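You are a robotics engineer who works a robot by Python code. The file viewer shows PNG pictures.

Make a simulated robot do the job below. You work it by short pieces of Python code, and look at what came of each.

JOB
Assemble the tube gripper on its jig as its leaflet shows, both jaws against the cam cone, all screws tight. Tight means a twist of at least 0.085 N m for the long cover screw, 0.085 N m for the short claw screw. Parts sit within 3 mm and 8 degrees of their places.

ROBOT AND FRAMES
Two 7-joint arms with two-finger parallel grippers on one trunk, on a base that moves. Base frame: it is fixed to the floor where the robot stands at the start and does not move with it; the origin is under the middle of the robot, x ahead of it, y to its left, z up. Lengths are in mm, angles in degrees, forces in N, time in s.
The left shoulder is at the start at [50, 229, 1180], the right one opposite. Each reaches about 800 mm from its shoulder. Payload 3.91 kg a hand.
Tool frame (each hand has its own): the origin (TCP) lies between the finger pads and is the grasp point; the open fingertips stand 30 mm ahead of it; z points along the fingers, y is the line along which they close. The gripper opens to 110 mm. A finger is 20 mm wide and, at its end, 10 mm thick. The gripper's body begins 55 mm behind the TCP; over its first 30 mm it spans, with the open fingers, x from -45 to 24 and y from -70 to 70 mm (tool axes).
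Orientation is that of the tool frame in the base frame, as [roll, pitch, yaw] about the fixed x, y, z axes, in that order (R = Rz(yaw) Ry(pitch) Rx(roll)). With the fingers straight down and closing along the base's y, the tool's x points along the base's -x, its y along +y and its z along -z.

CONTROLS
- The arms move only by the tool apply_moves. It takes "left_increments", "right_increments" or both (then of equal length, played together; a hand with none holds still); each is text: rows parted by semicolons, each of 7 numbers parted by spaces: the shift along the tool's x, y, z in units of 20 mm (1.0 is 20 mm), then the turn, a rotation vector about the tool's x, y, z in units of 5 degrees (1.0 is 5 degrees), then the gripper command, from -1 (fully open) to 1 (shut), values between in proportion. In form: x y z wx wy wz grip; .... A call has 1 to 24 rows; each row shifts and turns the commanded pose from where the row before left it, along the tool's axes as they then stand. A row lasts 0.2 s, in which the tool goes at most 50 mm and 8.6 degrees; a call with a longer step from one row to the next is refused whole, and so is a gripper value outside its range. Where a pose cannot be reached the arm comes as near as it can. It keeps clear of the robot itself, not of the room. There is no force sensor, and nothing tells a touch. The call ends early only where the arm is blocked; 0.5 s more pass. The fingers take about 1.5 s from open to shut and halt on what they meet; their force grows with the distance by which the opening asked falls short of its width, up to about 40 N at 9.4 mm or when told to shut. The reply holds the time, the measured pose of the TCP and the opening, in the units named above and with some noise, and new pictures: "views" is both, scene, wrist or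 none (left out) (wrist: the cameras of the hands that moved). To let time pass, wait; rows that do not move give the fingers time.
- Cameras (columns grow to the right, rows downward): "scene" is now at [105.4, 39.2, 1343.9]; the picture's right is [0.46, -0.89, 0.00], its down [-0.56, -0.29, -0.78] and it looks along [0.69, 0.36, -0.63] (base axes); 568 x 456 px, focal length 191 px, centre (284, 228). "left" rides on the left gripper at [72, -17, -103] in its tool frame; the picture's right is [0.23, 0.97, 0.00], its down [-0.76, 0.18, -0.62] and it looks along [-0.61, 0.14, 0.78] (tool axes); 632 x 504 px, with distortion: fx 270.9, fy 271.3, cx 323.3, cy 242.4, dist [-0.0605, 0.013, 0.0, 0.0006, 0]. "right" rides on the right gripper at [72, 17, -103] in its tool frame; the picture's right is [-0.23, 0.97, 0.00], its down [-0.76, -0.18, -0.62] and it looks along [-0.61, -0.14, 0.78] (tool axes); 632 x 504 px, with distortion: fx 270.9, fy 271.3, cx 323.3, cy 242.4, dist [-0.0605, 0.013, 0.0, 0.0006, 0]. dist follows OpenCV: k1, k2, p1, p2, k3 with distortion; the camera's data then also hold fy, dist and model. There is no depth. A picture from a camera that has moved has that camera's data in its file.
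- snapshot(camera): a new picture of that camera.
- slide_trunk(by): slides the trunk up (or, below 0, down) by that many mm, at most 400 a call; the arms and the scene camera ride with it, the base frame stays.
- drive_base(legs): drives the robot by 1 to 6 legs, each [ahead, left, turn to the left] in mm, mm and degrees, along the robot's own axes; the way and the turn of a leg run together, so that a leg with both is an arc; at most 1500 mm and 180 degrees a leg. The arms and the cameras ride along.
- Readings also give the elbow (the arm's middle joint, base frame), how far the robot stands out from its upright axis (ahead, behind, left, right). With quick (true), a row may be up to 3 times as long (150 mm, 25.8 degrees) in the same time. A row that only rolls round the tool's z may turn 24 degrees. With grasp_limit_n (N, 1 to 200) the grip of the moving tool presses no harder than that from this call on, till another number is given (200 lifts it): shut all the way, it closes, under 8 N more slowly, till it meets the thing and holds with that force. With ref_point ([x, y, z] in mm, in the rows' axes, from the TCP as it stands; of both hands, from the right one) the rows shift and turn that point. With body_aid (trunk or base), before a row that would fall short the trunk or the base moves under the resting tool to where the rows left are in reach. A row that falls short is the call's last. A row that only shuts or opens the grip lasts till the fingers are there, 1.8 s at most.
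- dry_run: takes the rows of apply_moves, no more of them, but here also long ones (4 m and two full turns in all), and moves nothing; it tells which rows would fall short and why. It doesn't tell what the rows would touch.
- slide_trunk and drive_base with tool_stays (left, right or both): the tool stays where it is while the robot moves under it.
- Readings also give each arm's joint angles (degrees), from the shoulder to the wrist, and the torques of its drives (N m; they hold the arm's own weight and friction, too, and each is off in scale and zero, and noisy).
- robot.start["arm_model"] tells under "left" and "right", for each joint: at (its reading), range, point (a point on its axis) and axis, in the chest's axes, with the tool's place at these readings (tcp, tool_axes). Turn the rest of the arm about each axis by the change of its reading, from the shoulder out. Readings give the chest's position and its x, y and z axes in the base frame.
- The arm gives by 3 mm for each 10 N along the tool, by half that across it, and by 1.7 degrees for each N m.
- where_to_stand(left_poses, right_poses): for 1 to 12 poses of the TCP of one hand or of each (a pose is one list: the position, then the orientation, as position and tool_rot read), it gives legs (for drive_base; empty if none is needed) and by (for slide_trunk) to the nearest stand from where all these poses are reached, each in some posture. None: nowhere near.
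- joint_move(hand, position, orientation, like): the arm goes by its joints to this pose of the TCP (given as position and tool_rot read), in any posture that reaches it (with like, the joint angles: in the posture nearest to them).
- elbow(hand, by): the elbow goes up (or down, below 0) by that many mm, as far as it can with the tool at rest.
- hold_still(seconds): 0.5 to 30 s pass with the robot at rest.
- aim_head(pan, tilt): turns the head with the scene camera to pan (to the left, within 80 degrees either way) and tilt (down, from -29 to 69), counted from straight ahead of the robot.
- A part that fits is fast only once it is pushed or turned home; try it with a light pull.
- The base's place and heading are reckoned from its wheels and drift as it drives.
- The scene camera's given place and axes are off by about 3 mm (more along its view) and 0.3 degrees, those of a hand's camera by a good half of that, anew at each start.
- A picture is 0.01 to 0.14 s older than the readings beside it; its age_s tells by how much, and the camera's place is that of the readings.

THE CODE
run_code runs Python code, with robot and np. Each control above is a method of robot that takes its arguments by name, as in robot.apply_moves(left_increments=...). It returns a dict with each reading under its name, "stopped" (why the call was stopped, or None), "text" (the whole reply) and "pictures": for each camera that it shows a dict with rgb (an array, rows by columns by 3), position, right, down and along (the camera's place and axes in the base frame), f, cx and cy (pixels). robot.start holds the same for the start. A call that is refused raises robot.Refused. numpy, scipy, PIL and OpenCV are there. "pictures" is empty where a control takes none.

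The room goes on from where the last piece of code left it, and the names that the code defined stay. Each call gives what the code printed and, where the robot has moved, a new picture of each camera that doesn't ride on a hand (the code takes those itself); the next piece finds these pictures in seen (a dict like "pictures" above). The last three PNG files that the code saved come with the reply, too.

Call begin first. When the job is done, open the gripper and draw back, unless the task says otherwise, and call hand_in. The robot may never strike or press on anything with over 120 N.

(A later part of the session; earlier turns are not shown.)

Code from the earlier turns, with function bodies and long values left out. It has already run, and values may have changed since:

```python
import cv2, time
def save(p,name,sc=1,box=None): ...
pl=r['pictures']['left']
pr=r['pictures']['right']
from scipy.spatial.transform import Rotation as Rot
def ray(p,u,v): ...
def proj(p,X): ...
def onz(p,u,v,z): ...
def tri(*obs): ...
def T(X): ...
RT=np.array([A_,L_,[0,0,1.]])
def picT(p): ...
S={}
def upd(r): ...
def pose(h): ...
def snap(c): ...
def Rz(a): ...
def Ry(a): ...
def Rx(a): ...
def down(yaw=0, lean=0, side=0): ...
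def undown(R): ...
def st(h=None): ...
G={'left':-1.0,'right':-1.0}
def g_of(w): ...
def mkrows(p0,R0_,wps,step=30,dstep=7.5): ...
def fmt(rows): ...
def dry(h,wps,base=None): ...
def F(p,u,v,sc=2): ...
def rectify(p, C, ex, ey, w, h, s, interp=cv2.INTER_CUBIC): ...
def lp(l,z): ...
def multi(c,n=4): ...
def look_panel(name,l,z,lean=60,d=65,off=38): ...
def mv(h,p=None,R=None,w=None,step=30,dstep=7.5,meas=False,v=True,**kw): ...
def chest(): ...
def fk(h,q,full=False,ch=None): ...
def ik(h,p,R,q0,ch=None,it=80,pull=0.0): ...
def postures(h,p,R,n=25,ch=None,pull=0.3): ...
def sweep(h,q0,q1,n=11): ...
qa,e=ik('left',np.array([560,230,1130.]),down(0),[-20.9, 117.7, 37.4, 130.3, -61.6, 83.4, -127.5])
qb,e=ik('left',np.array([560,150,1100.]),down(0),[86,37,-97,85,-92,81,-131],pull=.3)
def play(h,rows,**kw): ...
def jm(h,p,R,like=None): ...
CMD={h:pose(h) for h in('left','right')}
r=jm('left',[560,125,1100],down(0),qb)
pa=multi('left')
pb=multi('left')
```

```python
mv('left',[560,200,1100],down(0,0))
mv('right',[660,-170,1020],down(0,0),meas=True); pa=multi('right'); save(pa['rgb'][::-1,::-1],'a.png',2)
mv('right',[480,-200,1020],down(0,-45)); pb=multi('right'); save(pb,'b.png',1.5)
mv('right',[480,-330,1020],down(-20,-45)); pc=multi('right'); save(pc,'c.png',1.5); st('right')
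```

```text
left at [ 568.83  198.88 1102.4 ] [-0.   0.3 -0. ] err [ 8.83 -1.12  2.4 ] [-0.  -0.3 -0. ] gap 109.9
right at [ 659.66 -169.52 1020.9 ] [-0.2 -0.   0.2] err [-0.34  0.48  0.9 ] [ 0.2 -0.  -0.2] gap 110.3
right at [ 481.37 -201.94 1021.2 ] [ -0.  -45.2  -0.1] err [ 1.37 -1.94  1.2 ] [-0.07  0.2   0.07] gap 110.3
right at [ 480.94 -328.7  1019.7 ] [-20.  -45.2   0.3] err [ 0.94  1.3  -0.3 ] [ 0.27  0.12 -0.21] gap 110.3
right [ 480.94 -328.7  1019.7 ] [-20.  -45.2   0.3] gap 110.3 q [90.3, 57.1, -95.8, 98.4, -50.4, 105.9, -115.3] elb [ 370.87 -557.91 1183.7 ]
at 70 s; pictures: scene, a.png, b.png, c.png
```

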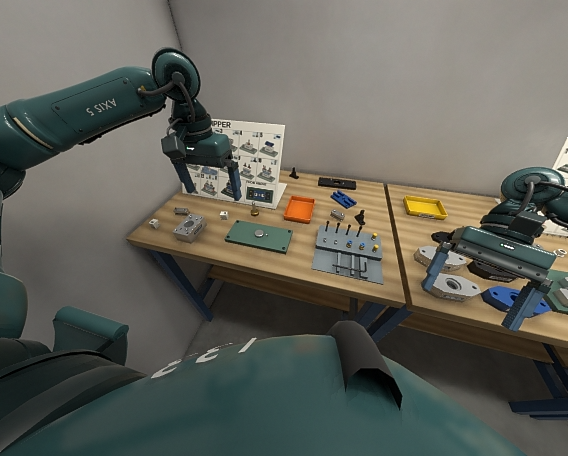

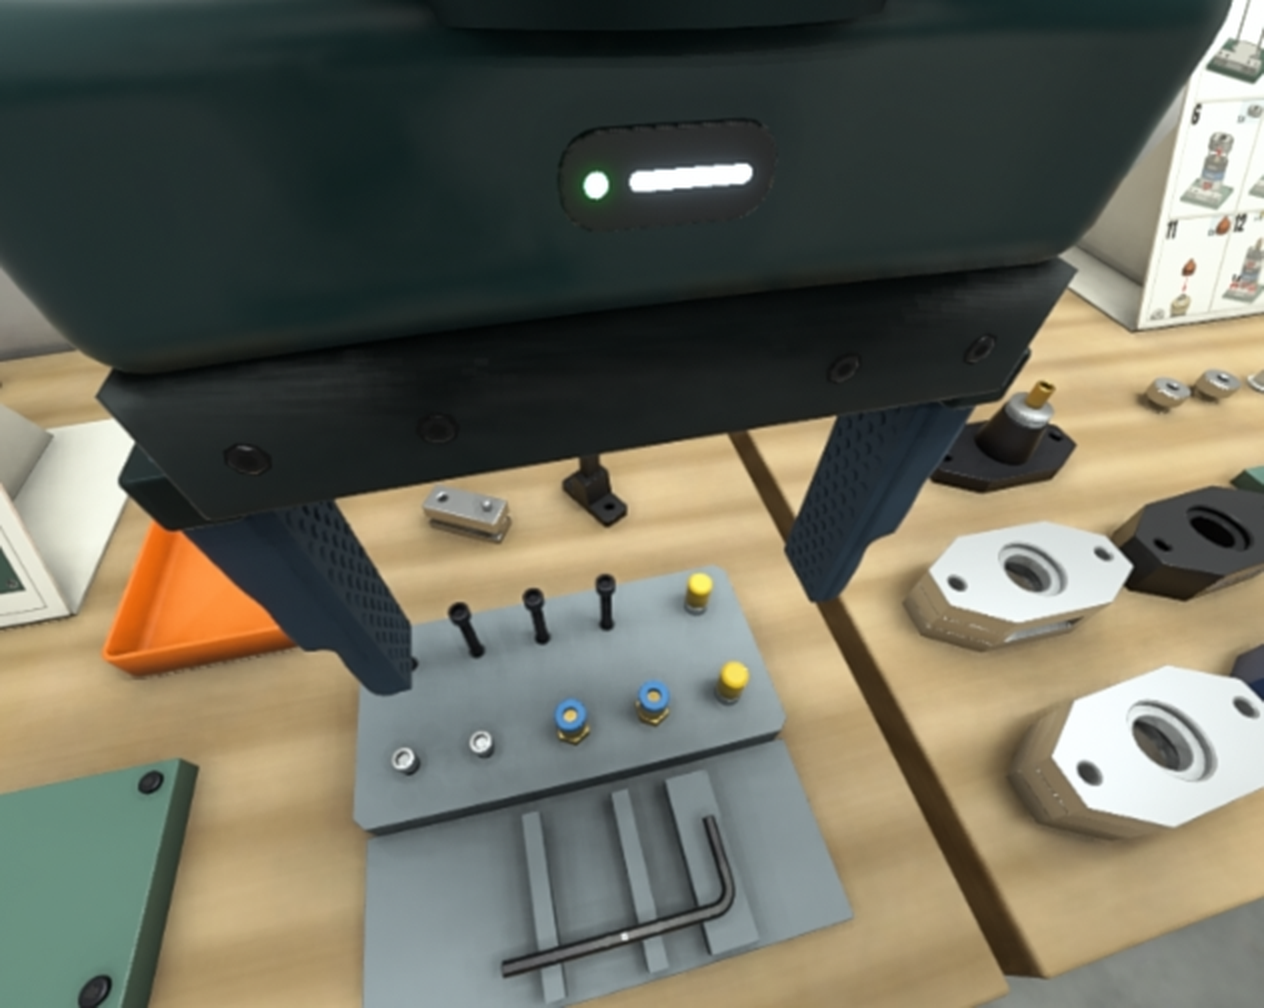

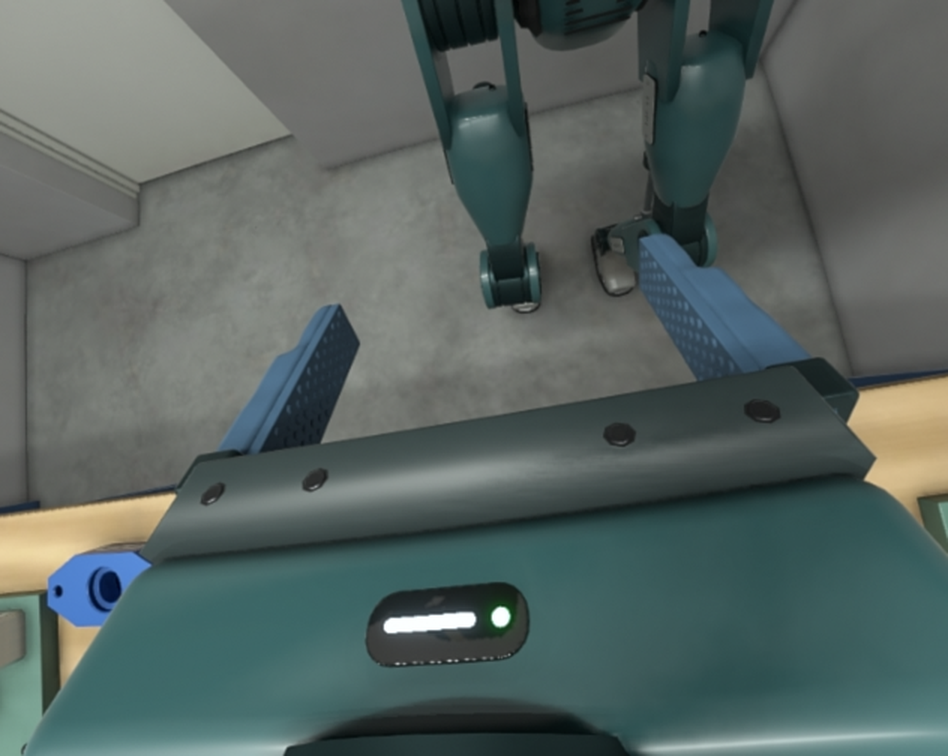

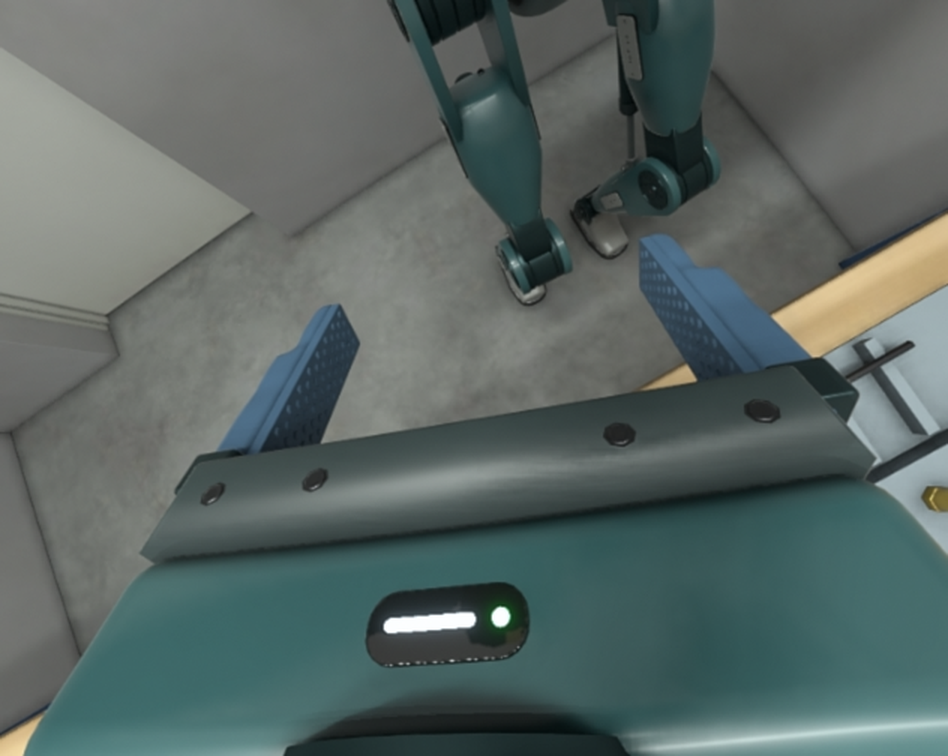

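```python
def U(p,u,v,sc=2): return (p,(u+.5)/sc-.5,(v+.5)/sc-.5)
print('Rknee',tri(U(pb,511,290,1.5),U(pc,544,273,1.5)))
print('pelvis',tri(U(pb,575,48,1.5),U(pc,535,14,1.5)))
print('toe',tri(U(pb,619,294,1.5),U(pc,614,257,1.5)))
print(chest()[0]); st()
for uv in[(0,512),(165,492),(865,388),(945,378)]: print(onz(*U(pb,*uv,1.5),850))
mv('right',[480,-250,1100],down(0,0))
```

```text
Rknee (array([ 307.47, -217.85,  476.03]), [array([0.3, 1.8]), array([-0.9, -1.7])])
pelvis (array([ 41.1 , -67.04, 653.17]), [array([-0.2, -1.5]), array([0.6, 1.3])])
toe (array([219.5 ,  65.67, -63.99]), [array([0.1, 0.4]), array([-0.2, -0.3])])
[ 137.32  -75.27 1184.4 ]
left [ 566.41  199.18 1102.5 ] [-0.   0.2 -0. ] gap 109.9 q [100.2, 59.5, -82.4, 107.2, -80.1, 103.8, -130.2] elb [ 361.85  408.03 1214.9 ]
right [ 480.94 -328.7  1019.7 ] [-20.  -45.2   0.3] gap 110.3 q [90.3, 57.1, -95.8, 98.4, -50.4, 105.9, -115.3] elb [ 370.87 -557.91 1183.7 ]
[ 522.52 -716.81  850.  ]
[ 525.41 -520.52  850.  ]
[527.91  21.65 850.  ]
[530.04  71.3  850.  ]
right at [ 481.1 -250.8 1100.3] [-0.   0.1 -0.1] err [ 1.1 -0.8  0.3] [-0.1 -0.1 -0. ] gap 110.3
at 72 s; pictures: scene
```

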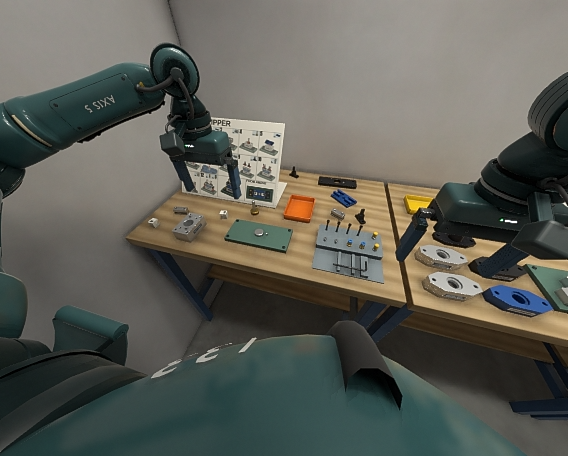

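```python
print('leg',T(onz(pl,445/2,250/2,0)),T(onz(pl,430/2,235/2,0)),T(onz(pl,457/2,236/2,0)),T(onz(pr,645/2,228/2,0)),T(onz(pr,628/2,232/2,0)))
mv('left',[520,120,1150],down(0,0),meas=True)
def drive(a,l,t=0):
    r=upd(robot.drive_base(legs=[[float(a),float(l),float(t)]]))
    for h in('left','right'): CMD[h]=pose(h)
    print('chest',chest()[0],'heading',S['robot x, y, heading'][2]-16.6,[x for x in r['text'].split('\n') if x.split(':')[0] not in S])
drive(150,25); st()
print(dry('left',[([850,40,1120],down(20,30)),([960,20,1050],down(55,35))]))
```

```text
leg [ 597.98 -282.89    0.  ] [ 565.19 -306.55    0.  ] [ 571.73 -249.24    0.  ] [ 571.87 -253.31    0.  ] [ 560.65 -289.3     0.  ]
left at [ 518.89  119.23 1147.1 ] [-0.   0.2  0.1] err [-1.11 -0.77 -2.9 ] [ 0.1 -0.2  0. ] gap 109.9
chest [ 284.24  -52.18 1179.5 ] heading -0.5 []
left [ 665.03  142.86 1148.1 ] [-0.   0.1 -0.1] gap 109.9 q [108.9, 50.7, -81.8, 114.1, -69.2, 105.3, -112.5] elb [ 536.94  401.01 1250.7 ]
right [ 626.61 -228.23 1100.6 ] [-0.2 -0.2  0.1] gap 110.3 q [108.1, 50.2, -87.3, 124.3, -70.8, 97.0, -104.9] elb [ 530.62 -508.59 1247.3 ]
every row is in reach
at 75 s; pictures: scene
```

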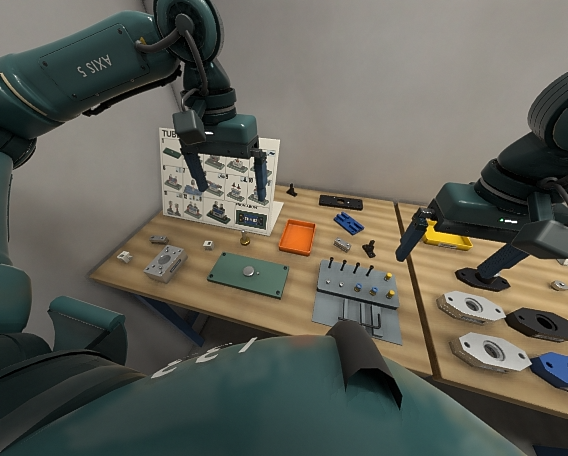

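```python
mv('left',[580,220,1120],down(-20,0))
print(dry('right',[([800,-130,1080],down(20,20)),([950,-50,1030],down(50,32))]))
mv('right',[800,-130,1060],down(10,15)); pa=multi('right'); save(pa['rgb'][::-1,::-1],'a.png',2)
mv('right',[950,-50,1030],down(50,32)); pb=multi('right'); save(pb['rgb'][::-1,::-1],'b.png',2); st('right')
```

```text
left at [ 579.35  219.12 1116.6 ] [-19.9   0.3   0. ] err [-0.65 -0.88 -3.4 ] [-0.1  -0.28  0.1 ] gap 109.9
right hand would fall short: row 2 (row 2: joint 7 at its end (1 is at the shoulder); short by 45.0 mm and 8.0 degrees; another posture of the arm reaches the last pose; with body_aid the robot looks for a place from which the rows are in reach)
right at [ 798.85 -130.36 1057.8 ] [10.4 15.2 -0.1] err [-1.15 -0.36 -2.2 ] [-0.06 -0.21  0.37] gap 110.3
SHORT ['right hand out of reach, approached as far as the arm can: row 5 (row 5: joint 7 at its end (1 is at the shoulder); short by 9.0 mm and 2.0 degrees)']
right at [ 916.66  -67.7  1036.7 ] [41.  28.3  0.7] err [-33.34 -17.7    6.7 ] [-2.22  3.03 -8.65] gap 110.3
right [ 916.66  -67.7  1036.7 ] [41.  28.3  0.7] gap 110.3 q [92.4, 13.8, -89.8, 62.7, -91.3, 63.7, -172.3] elb [ 637.39 -342.26 1191.1 ]
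at 79 s; pictures: scene, a.png, b.png
```

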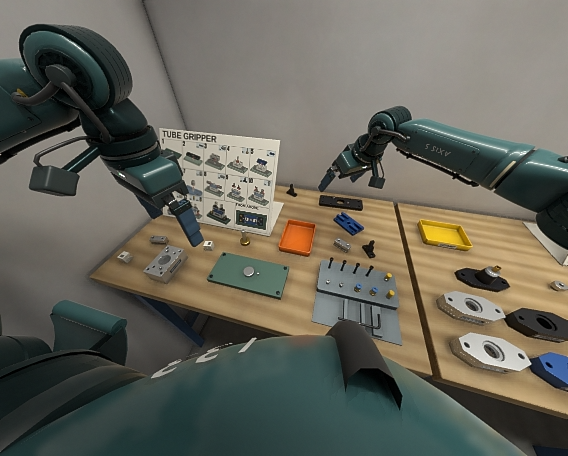

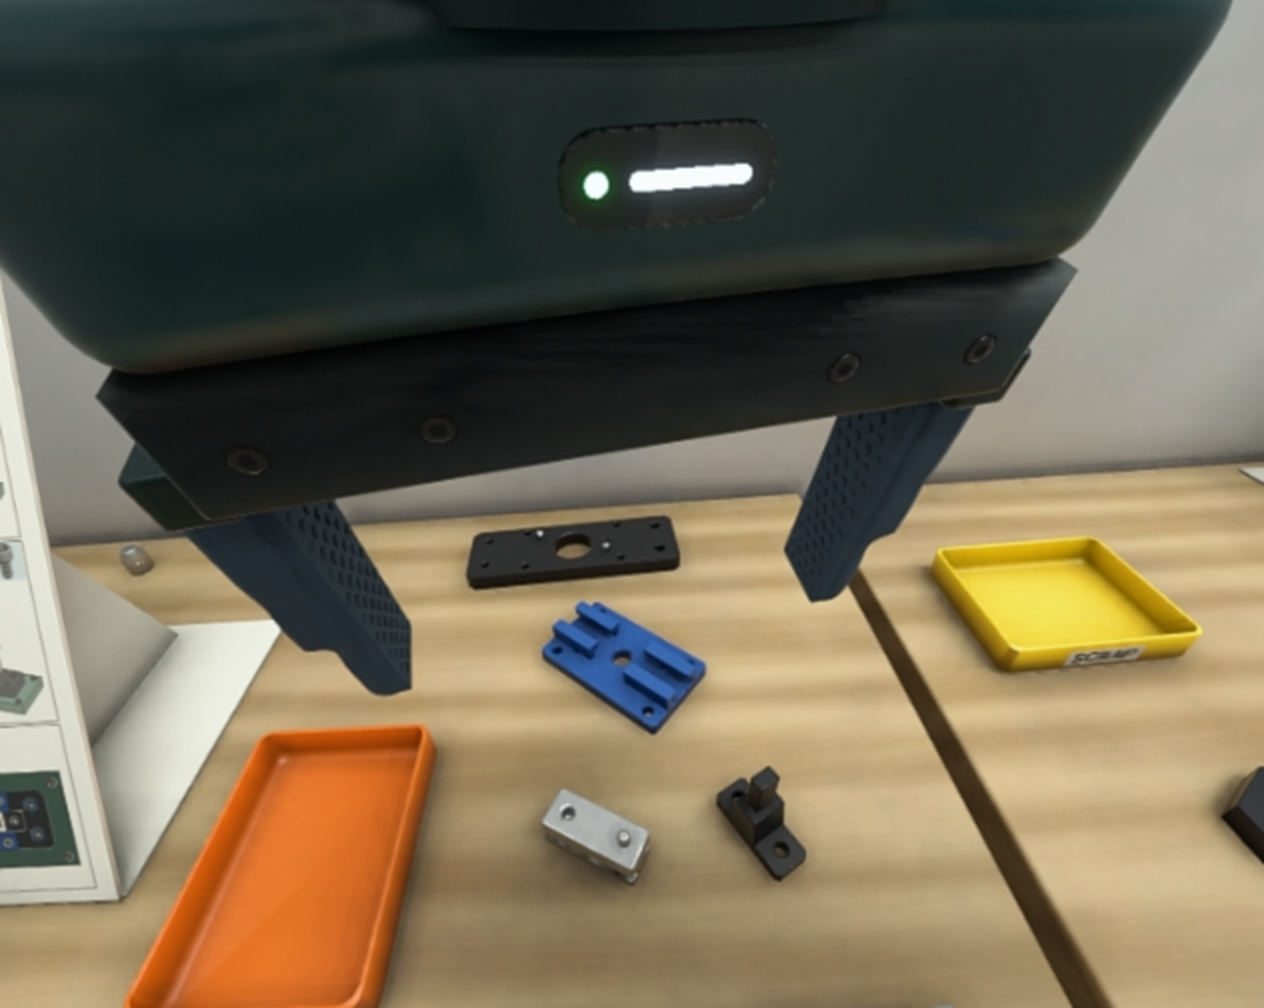

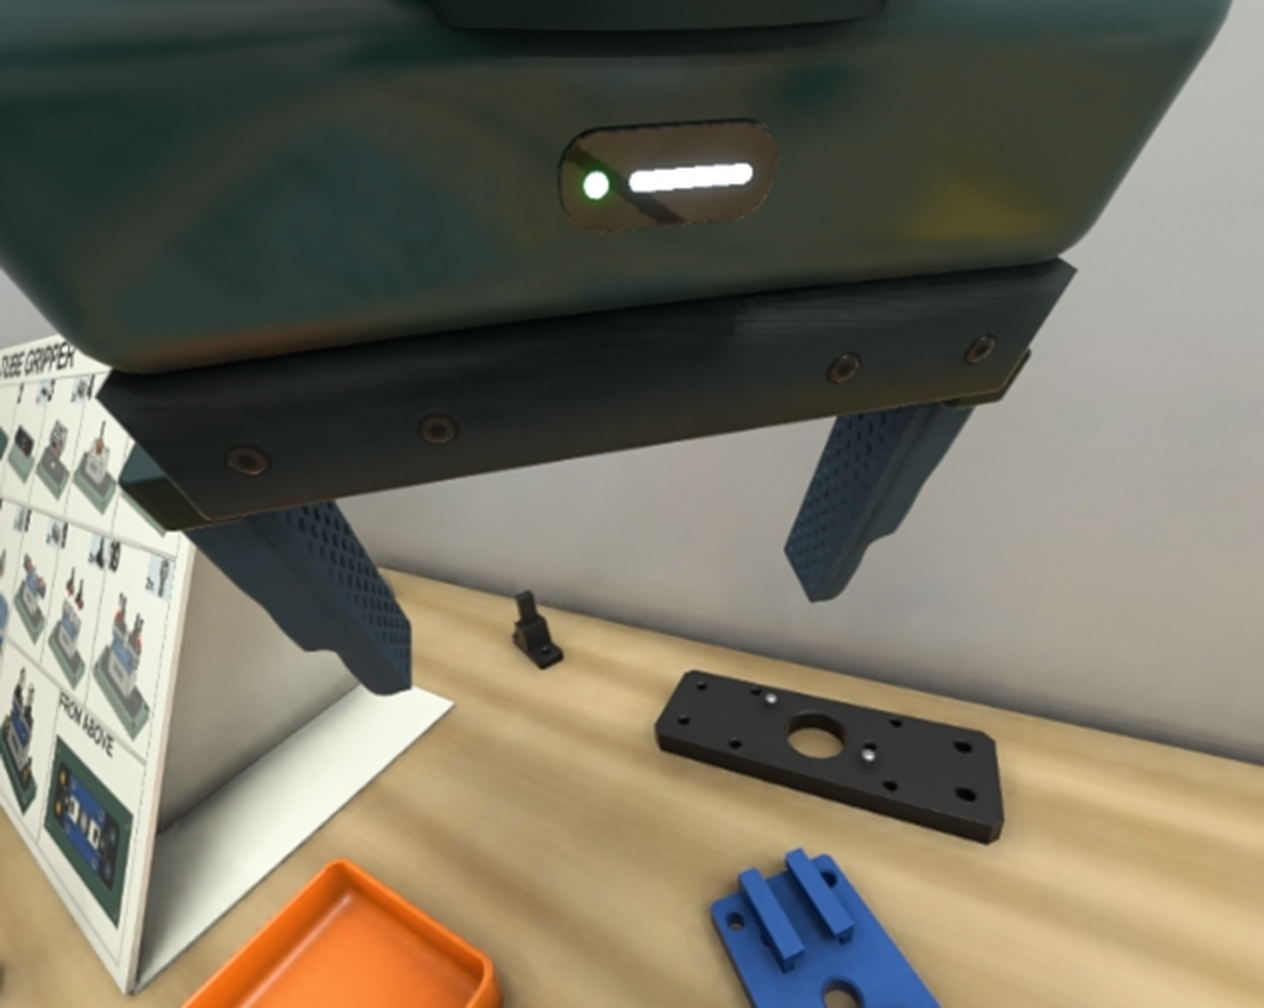

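```python
def oz(p,u,v,z,sc=2): return onz(*F(p,u,v,sc),z)
print('cone',oz(pa,138,566,855))
print('plate hole',tri(F(pa,572,544),F(pb,817,733)))
print('stand corner',tri(F(pa,280,622),F(pb,453,705)))
print('leaf corner',tri(F(pa,118,900),F(pb,131,993)))
print('prop',oz(pa,176,635,853), oz(pa,92,745,853))
print('claw',oz(pb,533,640,860))
print('back edge',oz(pa,60,546,850),oz(pa,798,493,850),oz(pb,400,568,850),oz(pb,1250,765,850))
print('plate',oz(pb,655,730,865),oz(pb,688,670,865),oz(pb,995,735,865),oz(pb,1003,826,865))
print('cover',oz(pa,622,659,860))
save(pa['rgb'][::-1,::-1],'c.png',8,(20,250,160,340))
```

```text
cone [1068.42  299.09  855.  ]
plate hole (array([1054.73,  -93.24,  856.55]), [array([0.1, 0. ]), array([-0.2, -0.1])])
stand corner (array([1004.53,  143.11,  836.92]), [array([-0.4, -0.3]), array([0.2, 0.5])])
leaf corner (array([804.85, 136.63, 844.49]), [array([0.2, 0.2]), array([-0.1, -0.3])])
prop [982.03 209.39 853.  ] [890.11 208.75 853.  ]
claw [1063.57  110.84  860.  ]
back edge [1115.78  417.86  850.  ] [1114.75 -304.02  850.  ] [1122.58  336.04  850.  ] [1115.43 -287.48  850.  ]
plate [1015.65  -13.55  865.  ] [1068.96  -10.77  865.  ] [1077.23 -176.57  865.  ] [1022.32 -177.57  865.  ]
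cover [ 927.85 -129.29  860.  ]
at 79 s; pictures: c.png
```

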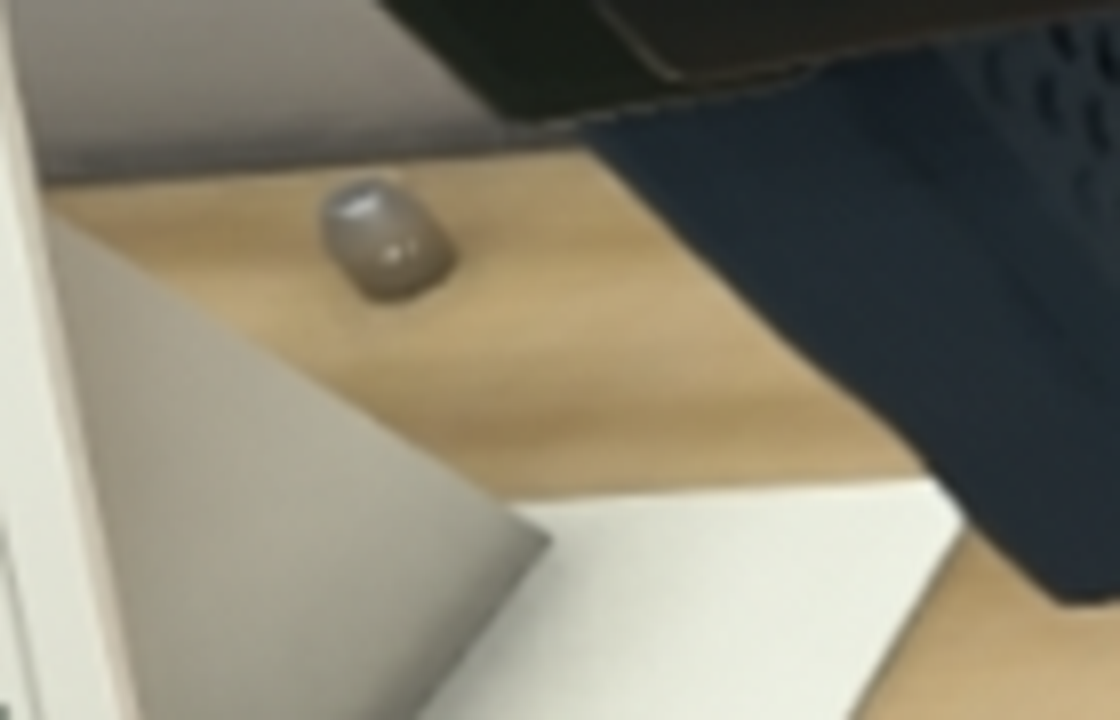

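```python
mv('right',[800,-130,1060],down(0,10),meas=True); mv('right',[660,-170,1020],down(0,0))
t=np.array([660,-170,1020.])
for i in range(3): mv('right',t)
print('steps')
for d in [(.3,0,0)]*4+[(-.3,0,0)]*4+[(0,.3,0)]*4+[(0,-.3,0)]*4+[(0,0,.3)]*3+[(0,0,-.3)]*3:
    t=t+d; mv('right',t,v=False); print(t,pose('right')[0]-t,S['time_s'],chest()[0])
```

```text
right at [ 801.35 -130.37 1061.  ] [ 0.1 10.3  0.3] err [ 1.35 -0.37  1.  ] [ 0.3  -0.3   0.15] gap 110.3
right at [ 660.53 -170.82 1021.5 ] [-0.   0.1  0.5] err [ 0.53 -0.82  1.5 ] [ 0.5 -0.1  0. ] gap 110.3
right at [ 660.78 -170.69 1021.6 ] [-0.   0.1  0.5] err [ 0.78 -0.69  1.6 ] [ 0.5 -0.1  0. ] gap 110.3
right at [ 661.   -170.65 1021.5 ] [-0.  -0.   0.5] err [ 1.   -0.65  1.5 ] [ 0.5 -0.  -0. ] gap 110.3
right at [ 661.   -170.65 1021.5 ] [-0.  -0.   0.5] err [ 1.   -0.65  1.5 ] [ 0.5 -0.  -0. ] gap 110.3
steps
[ 660.3 -170.  1020. ] [ 0.58  0.01 -0.3 ] 83.9 [ 284.28  -53.44 1180.  ]
[ 660.6 -170.  1020. ] [ 1.22  2.13 -0.5 ] 84.4 [ 284.28  -53.44 1180.  ]
[ 660.9 -170.  1020. ] [ 0.83  2.16 -0.6 ] 84.7 [ 284.16  -53.51 1180.  ]
[ 661.2 -170.  1020. ] [2.08 1.07 0.1 ] 85.1 [ 284.28  -53.44 1180.  ]
[ 660.9 -170.  1020. ] [ 1.82 -0.12 -0.6 ] 85.6 [ 284.16  -53.51 1180.  ]
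[ 660.6 -170.  1020. ] [ 2.21 -0.15 -0.5 ] 85.9 [ 284.28  -53.44 1180.  ]
[ 660.3 -170.  1020. ] [ 3.11 -0.95 -0.4 ] 86.3 [ 284.28  -53.44 1180.  ]
[ 660. -170. 1020.] [ 3.31 -0.92 -0.4 ] 86.6 [ 284.18  -53.41 1180.  ]
[ 660.  -169.7 1020. ] [ 2.59  0.56 -1.2 ] 87.0 [ 284.18  -53.41 1180.  ]
[ 660.  -169.4 1020. ] [ 2.59  0.26 -1.1 ] 87.3 [ 284.25  -53.54 1180.  ]
[ 660.  -169.1 1020. ] [ 2.55  1.22 -2.3 ] 87.7 [ 284.18  -53.41 1180.  ]
[ 660.  -168.8 1020. ] [ 1.29 -0.16 -0.5 ] 88.1 [ 284.18  -53.41 1180.  ]
[ 660.  -169.1 1020. ] [2.48 0.62 0.3 ] 88.8 [ 284.28  -53.44 1180.  ]
[ 660.  -169.4 1020. ] [ 2.56 -0.57 -0.2 ] 89.3 [ 284.16  -53.51 1180.  ]
[ 660.  -169.7 1020. ] [ 2.56 -0.27 -0.3 ] 89.6 [ 284.18  -53.41 1180.  ]
[ 660. -170. 1020.] [ 2.03  0.71 -0.9 ] 90.3 [ 284.16  -53.51 1180.  ]
[ 660.  -170.  1020.3] [ 2.06  0.81 -1.  ] 90.5 [ 284.16  -53.51 1180.  ]
[ 660.  -170.  1020.6] [ 2.18  0.87 -1.3 ] 90.8 [ 284.18  -53.41 1180.  ]
[ 660.  -170.  1020.9] [1.85 0.45 0.  ] 91.3 [ 284.18  -53.41 1180.  ]
[ 660.  -170.  1020.6] [1.94 0.42 0.3 ] 91.6 [ 284.25  -53.54 1180.  ]
[ 660.  -170.  1020.3] [1.94 0.42 0.6 ] 91.9 [ 284.16  -53.51 1180.  ]
[ 660. -170. 1020.] [1.94 0.42 0.9 ] 92.2 [ 284.16  -53.51 1180.  ]
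at 92 s; pictures: scene
```

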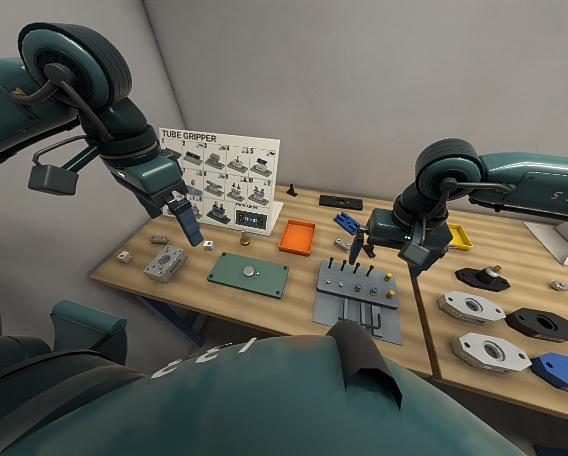

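```python
def rep(h,t,tag=''):
    p,R=pose(h); print(tag,p-t,undown(R),S['time_s'],S[h+'_joint angles'])
for i in range(3): upd(robot.hold_still(seconds=1)); rep('right',t,'hold')
for d in [(0,0,-10),(0,0,-10),(0,0,10),(0,0,10),(10,0,0),(-10,0,0),(0,10,0),(0,-10,0)]:
    t=t+d; mv('right',t,v=False,step=2); rep('right',t,str(d))
    upd(robot.hold_still(seconds=1)); rep('right',t,'   hold')
    play('right',[[0,0,0,0,0,0,-1]]*5); rep('right',t,'   zero')
```

```text
hold [1.94 0.42 0.9 ] [-0.  -0.   0.5] 93.2 [101.0, 38.1, -96.3, 117.9, -82.1, 86.0, -101.5]
hold [1.94 0.42 0.9 ] [-0.  -0.   0.5] 94.2 [101.0, 38.1, -96.3, 117.9, -82.1, 86.0, -101.5]
hold [1.94 0.42 0.9 ] [-0.  -0.   0.5] 95.2 [101.0, 38.1, -96.3, 117.9, -82.1, 86.0, -101.5]
(0, 0, -10) [ 1.53  0.44 -1.  ] [-0.  -0.   0.5] 96.5 [99.7, 38.1, -97.1, 118.0, -83.7, 85.0, -101.4]
   hold [ 1.53  0.44 -0.8 ] [-0.  -0.   0.5] 97.5 [99.7, 38.1, -97.1, 118.0, -83.7, 85.0, -101.4]
   zero [ 1.53  0.44 -0.8 ] [-0.  -0.   0.5] 98.6 [99.7, 38.1, -97.1, 118.0, -83.7, 85.0, -101.4]
(0, 0, -10) [ 1.42  0.79 -1.1 ] [ 0.1 -0.   0.5] 99.9 [98.7, 38.1, -97.8, 118.2, -85.0, 84.2, -101.2]
   hold [ 1.62  0.73 -0.8 ] [-0.   0.1  0.5] 100.9 [98.7, 38.1, -97.8, 118.2, -85.0, 84.2, -101.2]
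   zero [ 1.62  0.73 -0.8 ] [-0.  -0.   0.5] 102.0 [98.7, 38.1, -97.8, 118.2, -85.0, 84.2, -101.2]
(0, 0, 10) [ 3.1   1.85 -0.4 ] [ 0.1 -0.   0.4] 103.3 [99.5, 37.9, -96.9, 117.9, -83.7, 85.2, -101.3]
   hold [ 3.29  1.8  -0.5 ] [-0.  -0.   0.5] 104.3 [99.5, 37.9, -96.9, 117.9, -83.8, 85.2, -101.3]
   zero [ 3.19  1.82 -0.5 ] [-0.  -0.   0.5] 105.4 [99.5, 37.9, -96.9, 117.9, -83.8, 85.2, -101.3]
(0, 0, 10) [ 2.43 -1.08 -0.6 ] [-0.   0.1  0.5] 106.7 [100.5, 38.2, -96.0, 117.7, -82.4, 86.2, -101.7]
   hold [ 2.5 -1.2 -0.8] [-0.  -0.   0.5] 107.7 [100.4, 38.2, -96.0, 117.7, -82.5, 86.2, -101.7]
   zero [ 2.4  -1.18 -0.8 ] [-0.  -0.   0.5] 108.8 [100.4, 38.2, -96.0, 117.7, -82.5, 86.2, -101.7]
(10, 0, 0) [ 1.8   0.93 -0.5 ] [-0.  -0.   0.5] 110.3 [100.2, 37.7, -95.9, 115.5, -82.4, 86.5, -103.4]
   hold [ 1.61  0.99 -0.5 ] [-0.   0.1  0.5] 111.3 [100.3, 37.7, -95.9, 115.5, -82.4, 86.4, -103.4]
   zero [ 1.7   0.96 -0.5 ] [-0.  -0.   0.5] 112.3 [100.3, 37.7, -95.9, 115.5, -82.4, 86.4, -103.4]
(-10, 0, 0) [ 2.38  0.5  -0.5 ] [0.1 0.1 0.5] 113.6 [100.3, 38.2, -95.7, 117.8, -82.5, 86.4, -101.6]
   hold [ 2.42  0.28 -0.6 ] [-0.  -0.   0.5] 114.6 [100.3, 38.3, -95.7, 117.8, -82.5, 86.4, -101.6]
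   zero [ 2.42  0.28 -0.6 ] [-0.  -0.   0.5] 115.7 [100.3, 38.2, -95.7, 117.8, -82.5, 86.4, -101.6]
(0, 10, 0) [2.38 0.31 0.7 ] [-0.  -0.   0.5] 117.1 [100.2, 36.2, -95.4, 117.0, -82.3, 86.4, -100.4]
   hold [2.45 0.18 0.6 ] [-0.  -0.   0.5] 118.1 [100.3, 36.2, -95.4, 117.0, -82.3, 86.4, -100.5]
   zero [2.45 0.18 0.6 ] [-0.  -0.   0.5] 119.2 [100.3, 36.3, -95.4, 117.0, -82.3, 86.4, -100.5]
(0, -10, 0) [0.9  0.42 0.2 ] [0.1 0.1 0.5] 120.5 [100.2, 38.3, -95.5, 118.0, -82.5, 86.6, -101.5]
   hold [0.98 0.71 0.2 ] [-0.  -0.   0.5] 121.5 [100.2, 38.3, -95.5, 118.0, -82.5, 86.6, -101.5]
   zero [0.98 0.71 0.2 ] [-0.  -0.   0.5] 122.6 [100.2, 38.3, -95.5, 118.0, -82.5, 86.6, -101.5]
at 123 s; pictures: scene
```

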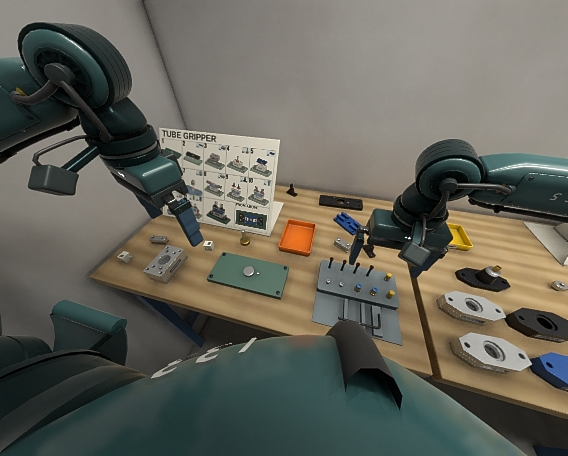

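```python
def gray(p): return cv2.cvtColor(p['rgb'],cv2.COLOR_RGB2GRAY)
ref=snap('right'); g0=gray(ref)
mask=np.zeros_like(g0); mask[10:110,150:480]=255
f0=cv2.goodFeaturesToTrack(g0,40,0.05,8,mask=mask)
X0=np.array([onz(ref,u,v,860) for u,v in f0[:,0]])
def camcheck():
    p=snap('right'); f1,s_,e=cv2.calcOpticalFlowPyrLK(g0,gray(p),f0,None,winSize=(15,15))
    X1=np.array([onz(p,u,v,860) for u,v in f1[:,0]]); return np.median(X1-X0,0)[:2]
for d in [(.01,0,0)]*8+[(0,0,-.1)]*8+[(0,0,-.5)]*8+[(0,0,1)]*6:
    t=t+d; mv('right',t,v=False); print(d,pose('right')[0]-t,S['time_s'],'cam resid',camcheck())
```

```text
(0.01, 0, 0) [0.97 0.71 0.2 ] 122.9 cam resid [-0.03 -0.06]
(0.01, 0, 0) [0.96 0.71 0.2 ] 123.2 cam resid [-0.02 -0.01]
(0.01, 0, 0) [0.95 0.71 0.2 ] 123.5 cam resid [-0.02 -0.03]
(0.01, 0, 0) [0.92 0.61 0.2 ] 123.8 cam resid [-0.    0.01]
(0.01, 0, 0) [0.93 0.71 0.2 ] 124.1 cam resid [-0.02 -0.06]
(0.01, 0, 0) [0.92 0.71 0.2 ] 124.4 cam resid [-0.02 -0.08]
(0.01, 0, 0) [0.91 0.71 0.2 ] 124.7 cam resid [0.   0.05]
(0.01, 0, 0) [0.9  0.71 0.2 ] 125.0 cam resid [-0.02 -0.03]
(0, 0, -0.1) [0.9  0.71 0.3 ] 125.3 cam resid [0.   0.01]
(0, 0, -0.1) [0.9  0.71 0.4 ] 125.6 cam resid [-0.02 -0.03]
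(0, 0, -0.1) [ 0.73  1.18 -1.4 ] 126.1 cam resid [0.26 0.23]
(0, 0, -0.1) [ 2.81 -0.59  0.2 ] 126.5 cam resid [ 0.28 -0.46]
(0, 0, -0.1) [ 2.81 -0.59  0.2 ] 126.8 cam resid [ 0.35 -0.34]
(0, 0, -0.1) [ 2.81 -0.59  0.3 ] 127.1 cam resid [ 0.28 -0.38]
(0, 0, -0.1) [ 2.88 -0.71  0.4 ] 127.4 cam resid [ 0.26 -0.33]
(0, 0, -0.1) [ 2.88 -0.71  0.5 ] 127.7 cam resid [ 0.33 -0.28]
(0, 0, -0.5) [ 0.68 -0.06 -1.9 ] 128.2 cam resid [1.57 0.02]
(0, 0, -0.5) [ 2.17  0.75 -0.6 ] 129.0 cam resid [0.43 0.75]
(0, 0, -0.5) [ 2.13  0.97 -0.2 ] 129.2 cam resid [0.44 0.79]
(0, 0, -0.5) [ 1.53  1.05 -0.6 ] 129.9 cam resid [ 0.85 -0.06]
(0, 0, -0.5) [1.5  0.95 0.1 ] 130.1 cam resid [ 0.91 -0.01]
(0, 0, -0.5) [ 2.98  1.03 -1.2 ] 130.8 cam resid [ 0.36 -1.11]
(0, 0, -0.5) [ 1.83  0.33 -1.7 ] 131.3 cam resid [0.77 0.38]
(0, 0, -0.5) [ 1.74  0.36 -1.3 ] 131.6 cam resid [0.77 0.34]
(0, 0, 1) [3.16 0.24 0.1 ] 132.1 cam resid [ 0.98 -0.93]
(0, 0, 1) [2.1  0.87 1.2 ] 132.6 cam resid [ 1.06 -1.08]
(0, 0, 1) [1.03 0.78 0.1 ] 133.3 cam resid [0.52 0.07]
(0, 0, 1) [ 1.77  0.45 -0.4 ] 133.7 cam resid [0.88 0.5 ]
(0, 0, 1) [1.14 1.16 0.  ] 134.2 cam resid [-0.11  0.77]
(0, 0, 1) [ 1.45 -0.6  -0.9 ] 134.7 cam resid [-0.42 -0.3 ]
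at 135 s; pictures: scene
```

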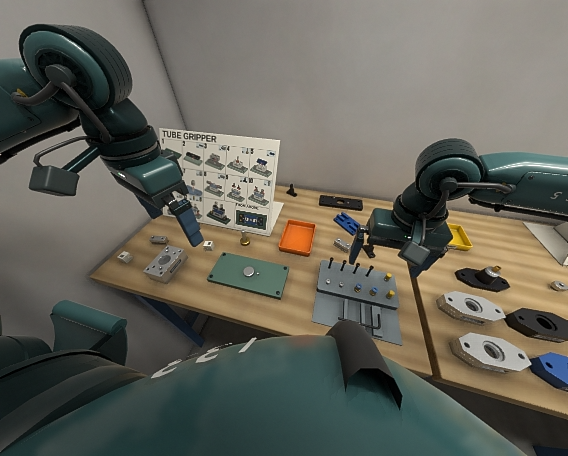

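```python
from scipy.optimize import least_squares
ref=snap('right'); g0=gray(ref); tref=t.copy()
f0=cv2.goodFeaturesToTrack(g0,60,0.03,6,mask=mask)
X0=np.array([onz(ref,u,v,860) for u,v in f0[:,0]])
def camtrue():
    p=snap('right'); f1,s_,e=cv2.calcOpticalFlowPyrLK(g0,gray(p),f0,None,winSize=(15,15))
    def res(d):
        q=dict(ref); q['position']=ref['position']+d; return (proj(q,X0)-f1[:,0]).ravel()
    d=least_squares(res,np.zeros(3),loss='soft_l1',f_scale=.2).x
    return d-(t-tref), p['position']-ref['position']-(t-tref), p['tcp'][0]-ref['tcp'][0]-(t-tref)
for d in [(0,0,-.5)]*6+[(0,0,1)]*3+[(.5,0,0)]*6+[(-1,0,0)]*3+[(0,.5,0)]*6+[(0,-1,0)]*3:
    t=t+d; mv('right',t,v=False); a,b,c_=camtrue(); print(d,'true',a,'cam',b,'tcp',c_)
```

```text
(0, 0, -0.5) true [ 0.16 -0.07  0.57] cam [ 0.1  -0.03  0.5 ] tcp [ 0.1  -0.03  0.6 ]
(0, 0, -0.5) true [-0.86 -0.35 -0.58] cam [ 0.34 -0.62 -0.8 ] tcp [ 0.56  1.19 -0.2 ]
(0, 0, -0.5) true [-0.38 -0.34 -1.4 ] cam [ 0.64 -0.3  -0.3 ] tcp [0.83 0.69 0.6 ]
(0, 0, -0.5) true [-0.51 -0.22 -0.32] cam [ 0.55 -0.27  0.1 ] tcp [0.64 0.75 1.  ]
(0, 0, -0.5) true [-0.51 -0.2   0.21] cam [ 0.55 -0.27  0.7 ] tcp [0.64 0.75 1.6 ]
(0, 0, -0.5) true [-0.44 -0.27 -0.32] cam [ 0.07 -0.12 -0.6 ] tcp [0.09 1.02 0.  ]
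(0, 0, 1) true [-0.9   0.71 -0.64] cam [ 0.25  1.18 -1.  ] tcp [-0.33  2.39  0.  ]
(0, 0, 1) true [-0.8   0.84 -0.49] cam [1.58 0.05 0.1 ] tcp [-0.86  1.3  -1.  ]
(0, 0, 1) true [-0.66 -0.06 -0.37] cam [1.13 0.29 0.1 ] tcp [0.08 0.6  0.3 ]
(0.5, 0, 0) true [-1.1  -0.09 -0.16] cam [0.73 0.26 0.1 ] tcp [-0.33  0.57  0.4 ]
(0.5, 0, 0) true [-0.39  0.07 -0.2 ] cam [-0.21  0.91 -0.1 ] tcp [ 0.54  1.31 -0.7 ]
(0.5, 0, 0) true [-0.24 -0.3  -1.01] cam [ 0.93 -0.93 -0.1 ] tcp [0.8 1.4 0.1]
(0.5, 0, 0) true [-0.51 -1.11 -0.81] cam [ 0.01 -0.6   0.  ] tcp [ 0.37  0.23 -0.4 ]
(0.5, 0, 0) true [ 0.15 -1.   -0.7 ] cam [ 0.46 -0.57 -0.7 ] tcp [0.31 0.31 0.8 ]
(0.5, 0, 0) true [ 0.11 -0.73 -0.37] cam [ 0.94 -0.44  0.8 ] tcp [1.22 0.51 1.  ]
(-1, 0, 0) true [-0.01 -1.03 -0.37] cam [-0.3  -0.61 -0.4 ] tcp [0.83 0.41 0.1 ]
(-1, 0, 0) true [ 0.   -1.27 -1.43] cam [ 1.41 -1.03  0.1 ] tcp [-0.25 -0.64 -0.3 ]
(-1, 0, 0) true [-0.49 -0.39 -0.34] cam [ 0.21 -1.73  0.1 ] tcp [-0.17 -0.57 -0.1 ]
(0, 0.5, 0) true [-0.3  -0.97 -0.41] cam [ 0.31 -2.26  0.1 ] tcp [-0.08 -1.1  -0.1 ]
(0, 0.5, 0) true [-0.23 -1.5  -0.41] cam [ 0.38 -2.89  0.1 ] tcp [-0.01 -1.73 -0.1 ]
(0, 0.5, 0) true [-0.49 -1.06 -0.35] cam [ 1.51 -1.32  0.  ] tcp [-0.26 -0.27  0.7 ]
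(0, 0.5, 0) true [-0.68 -0.61 -0.26] cam [-0.36  0.3   0.3 ] tcp [-0.92  0.15  0.3 ]
(0, 0.5, 0) true [ 0.16  0.23 -0.28] cam [0.54 1.41 0.1 ] tcp [0.26 1.18 0.8 ]
(0, 0.5, 0) true [ 0.09 -0.26 -0.38] cam [0.41 0.84 0.1 ] tcp [0.17 0.71 0.8 ]
(0, -1, 0) true [ 0.32 -0.18 -0.29] cam [ 1.05  0.82 -0.2 ] tcp [1.38 1.24 1.3 ]
(0, -1, 0) true [ 0.61 -0.19 -0.36] cam [ 1.92 -0.84  0.1 ] tcp [1.26 1.13 0.6 ]
(0, -1, 0) true [-0.36 -0.48 -0.34] cam [0.43 0.39 0.4 ] tcp [-0.23  0.28  1.  ]
at 147 s; pictures: scene
```

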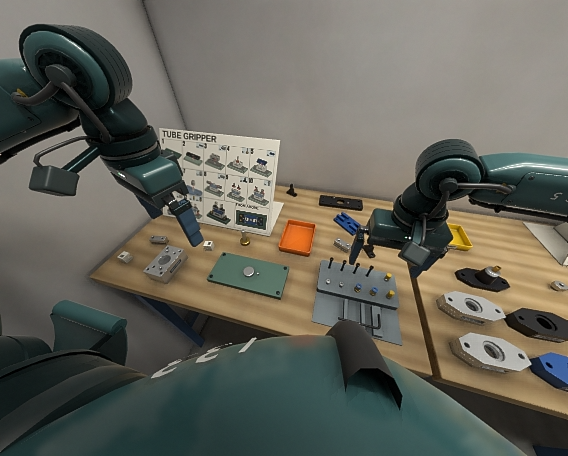

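```python
def camR(p): return np.array([p['right'],p['down'],p['along']]).T
def nomcam(h):
    s=-1 if h=='left' else 1
    pos=np.array([72,17*s,-103.]); al=np.array([-0.6079,-0.1399*s,0.7815]); ri=np.array([-0.2271*s,0.9738,0]); al/=np.linalg.norm(al); ri-=al*(ri@al); ri/=np.linalg.norm(ri)
    return pos,np.array([ri,np.cross(al,ri),al]).T
HE={h:nomcam(h) for h in('left','right')}
p=snap('right'); print(p['tcp'][1].T@(p['position']-p['tcp'][0])); print(p['tcp'][1].T@camR(p)); print(HE['right'][1])
def viewpose(h,P,R,dist,uv=(316,110)):
    c,Rc=HE[h]; d=np.array([(uv[0]-323.3)/271,(uv[1]-242.4)/271,1]); d=Rc@d/np.linalg.norm(d)
    return np.array(P,float)-R@(c+dist*d)
def go(h,p=None,R=None,w=None,**kw):
    p_=CMD[h][0] if p is None else np.array(p,float); R_=CMD[h][1] if R is None else R
    rows=mkrows(*CMD[h],[(p_,R_,G[h])],step=60,dstep=20)
    tx=robot.dry_run(**{h+'_increments':fmt(rows)})['text']
    if 'every row is in reach' not in tx: raise Exception(tx)
    kw.setdefault('v',False)
    if not mv(h,p_,R_,w,**kw): raise Exception('move ended short')
def shot(h,n=2,wait=0.5):
    if wait: upd(robot.hold_still(seconds=wait))
    p=multi(h,n); p['h']=h; p['gap']=S[h+'_finger_gap']; p['q']=S[h+'_joint angles']; p['cmd']=CMD[h]; p['chest']=chest(); p['given']=(p['position'].copy(),camR(p))
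    return p
mv('left',[520,330,1120],down(0,0))
JC=np.array([655,142,860.])
CR=[]
for yaw,lean,dist in [(0,0,230),(0,25,220),(30,20,220),(40,0,230),(-30,15,230),(-60,0,230),(-100,0,230),(-140,-10,230),(-180,-10,230),(-220,-10,230)]:
    R=down(yaw,lean)
    try: go('right',viewpose('right',JC,R,dist),R)
    except Exception as e: print(yaw,e); continue
    CR.append(shot('right')); print(yaw,S['right_joint angles'],pose('right')[0])
save(np.vstack([np.hstack([p['rgb'][:300] for p in CR[i:i+2]]) for i in range(0,len(CR)-1,2)]),'a.png')
```

```text
[  73.1    18.24 -103.04]
[[-0.23 -0.76 -0.61]
 [ 0.97 -0.18 -0.14]
 [ 0.   -0.62  0.78]]
[[-0.23 -0.76 -0.61]
 [ 0.97 -0.18 -0.14]
 [-0.   -0.62  0.78]]
left at [ 520.24  330.97 1119.5 ] [-0.1 -0.1  0.1] err [ 0.24  0.97 -0.5 ] [ 0.1  0.1 -0.1] gap 109.9
0 [93.4, -21.5, -96.1, 60.6, -83.5, 84.8, -99.0] [679.06 141.6  981.3 ]
0 [102.0, -23.3, -104.4, 84.8, -101.5, 79.1, -69.7] [634.44 141.76 972.7 ]
30 [100.3, -14.8, -102.9, 89.0, -99.4, 69.0, -103.3] [644.7  135.57 975.3 ]
40 right hand would fall short: row 2 (row 2: joint 2 at its end (1 is at the shoulder); short by 3.0 mm and 2.0 degrees; no clear posture reaches the last pose from here; it does with the base 71.0 mm ahead and 71.0 to the left; it does with the tool turned by [8.0, 13.0, 0.0] degrees about the base axes; with body_aid the robot looks for a place from which the rows are in reach)
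-30 right hand would fall short: row 4 (row 4: joint 2 at its end (1 is at the shoulder); short by 3.0 mm and 11.0 degrees; no clear posture reaches the last pose from here; it does with the base 71.0 mm ahead and 71.0 to the left; it does with the tool turned by [3.0, 15.0, 0.0] degrees about the base axes; with body_aid the robot looks for a place from which the rows are in reach)
-60 [95.5, -16.8, -97.9, 69.8, -81.7, 82.5, -34.8] [666.91 119.76 980.5 ]
-100 [97.2, -16.2, -99.0, 73.9, -80.1, 81.0, 8.0] [652.78 118.23 982.3 ]
-140 [100.8, -12.4, -101.8, 90.5, -88.4, 71.0, 62.3] [621.45 112.55 976.5 ]
-180 [102.3, -22.4, -102.5, 80.9, -85.7, 76.9, 101.9] [609.34 141.93 976.6 ]
-220 right hand would fall short: row 1, 2 (row 1: joint 2 at its end (1 is at the shoulder); short by 8.0 mm and 7.0 degrees; no clear posture reaches the last pose from here; it does with the base 71.0 mm ahead and 71.0 to the left; it does with the tool turned by [14.0, -6.0, 3.0] degrees about the base axes; with body_aid the robot looks for a place from which the rows are in reach)
at 165 s; pictures: scene, a.png
```

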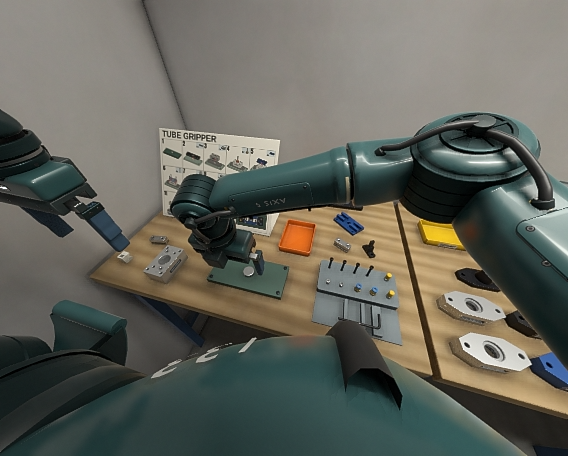

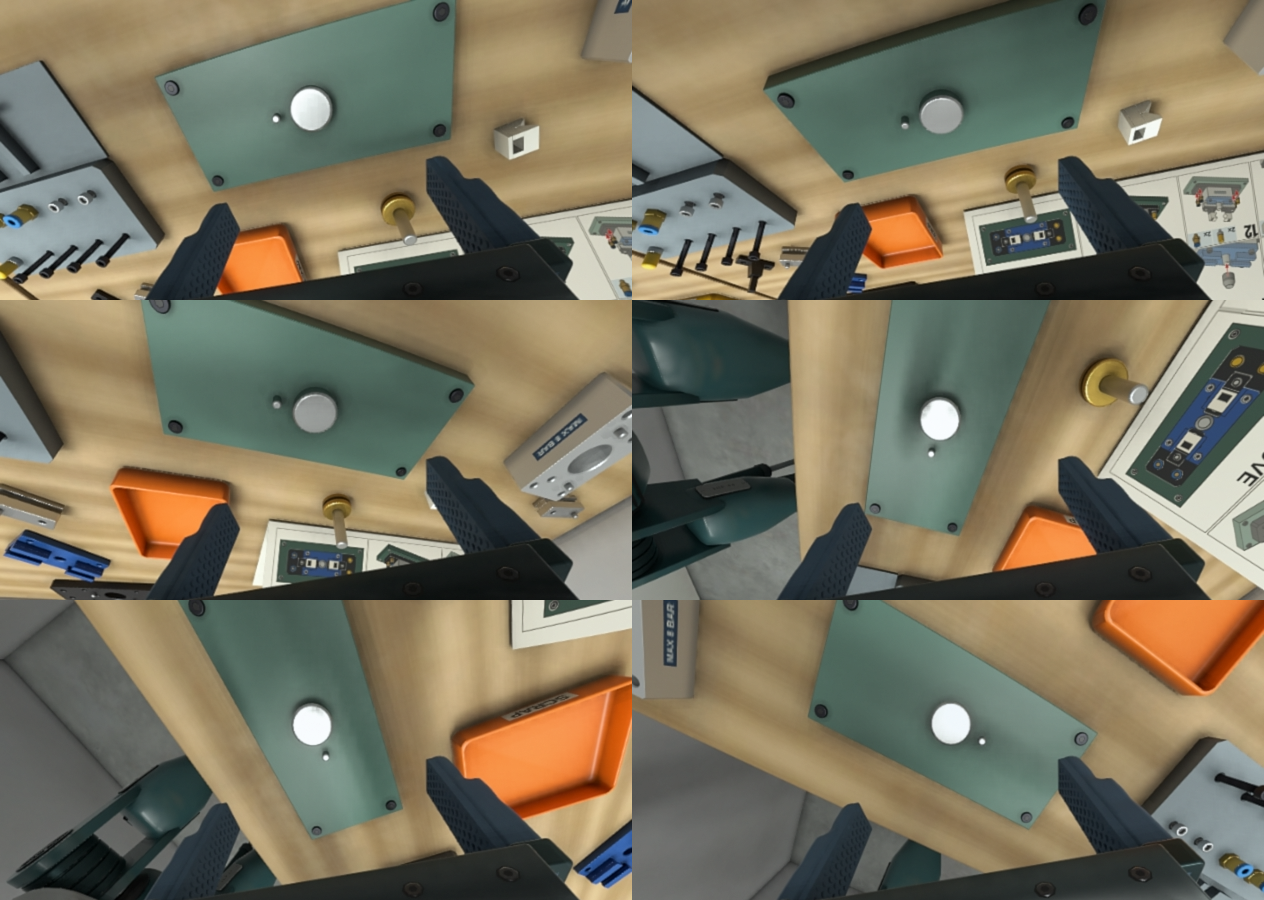

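```python
go('right',[620,-120,1050],down(-100,0)); go('right',[620,-230,1080],down(0,0))
CL=[]
mv('left',[600,200,1050],down(0,0))
for yaw,lean,dist in [(0,0,230),(0,25,220),(-30,20,220),(-45,0,230),(30,15,230),(60,0,230),(90,-15,230),(130,-10,230),(180,-10,230),(180,10,230),(220,0,230),(250,0,230)]:
    R=down(yaw,lean)
    try: go('left',viewpose('left',JC,R,dist),R)
    except Exception as e: print(yaw,e); continue
    CL.append(shot('left')); print(yaw,S['left_joint angles'],pose('left')[0])
save(np.vstack([np.hstack([p['rgb'][:260] for p in CL[i:i+2]]) for i in range(0,len(CL)-1,2)]),'a.png')
```

```text
left at [ 600.42  198.44 1048.9 ] [-0.2  0.4  0.2] err [ 0.42 -1.56 -1.1 ] [ 0.2 -0.4 -0.2] gap 109.9
0 [86.8, 55.1, -87.8, 119.9, -92.1, 90.5, -114.9] [676.45 152.81 979.5 ]
0 left hand would fall short: row 2 (row 2: joint 4 at its end (1 is at the shoulder); short by 5.0 mm and 2.0 degrees; the last pose is in reach with the trunk moved by 50.0 mm; with body_aid the robot looks for a place from which the rows are in reach)
-30 [81.8, 70.8, -87.5, 137.8, -108.4, 72.6, -140.4] [647.75 158.76 972.8 ]
-45 [86.5, 51.3, -88.2, 118.6, -92.5, 90.2, -157.3] [680.   133.91 979.8 ]
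30 [87.5, 54.8, -89.4, 135.9, -106.3, 95.6, -69.1] [641.48 145.08 982.3 ]
60 [84.5, 59.5, -84.2, 124.6, -91.7, 92.5, -54.5] [655.99 167.16 981.2 ]
90 [78.1, 73.8, -80.8, 125.4, -84.6, 78.4, -39.2] [643.26 194.43 971.3 ]
130 [79.9, 70.6, -82.6, 136.7, -96.8, 81.2, 16.6] [619.48 167.19 973.3 ]
180 [81.9, 57.8, -83.9, 139.8, -103.4, 91.3, 81.7] [612.68 130.71 974.2 ]
180 [82.2, 49.8, -82.9, 116.7, -84.7, 97.0, 67.7] [655.65 130.63 980.8 ]
220 [82.2, 51.3, -83.7, 125.9, -94.0, 92.9, 114.6] [644.9  119.44 980.1 ]
250 [81.2, 50.0, -82.5, 123.0, -94.5, 93.6, 143.0] [658.54 117.25 979.6 ]
at 194 s; pictures: scene, a.png
```

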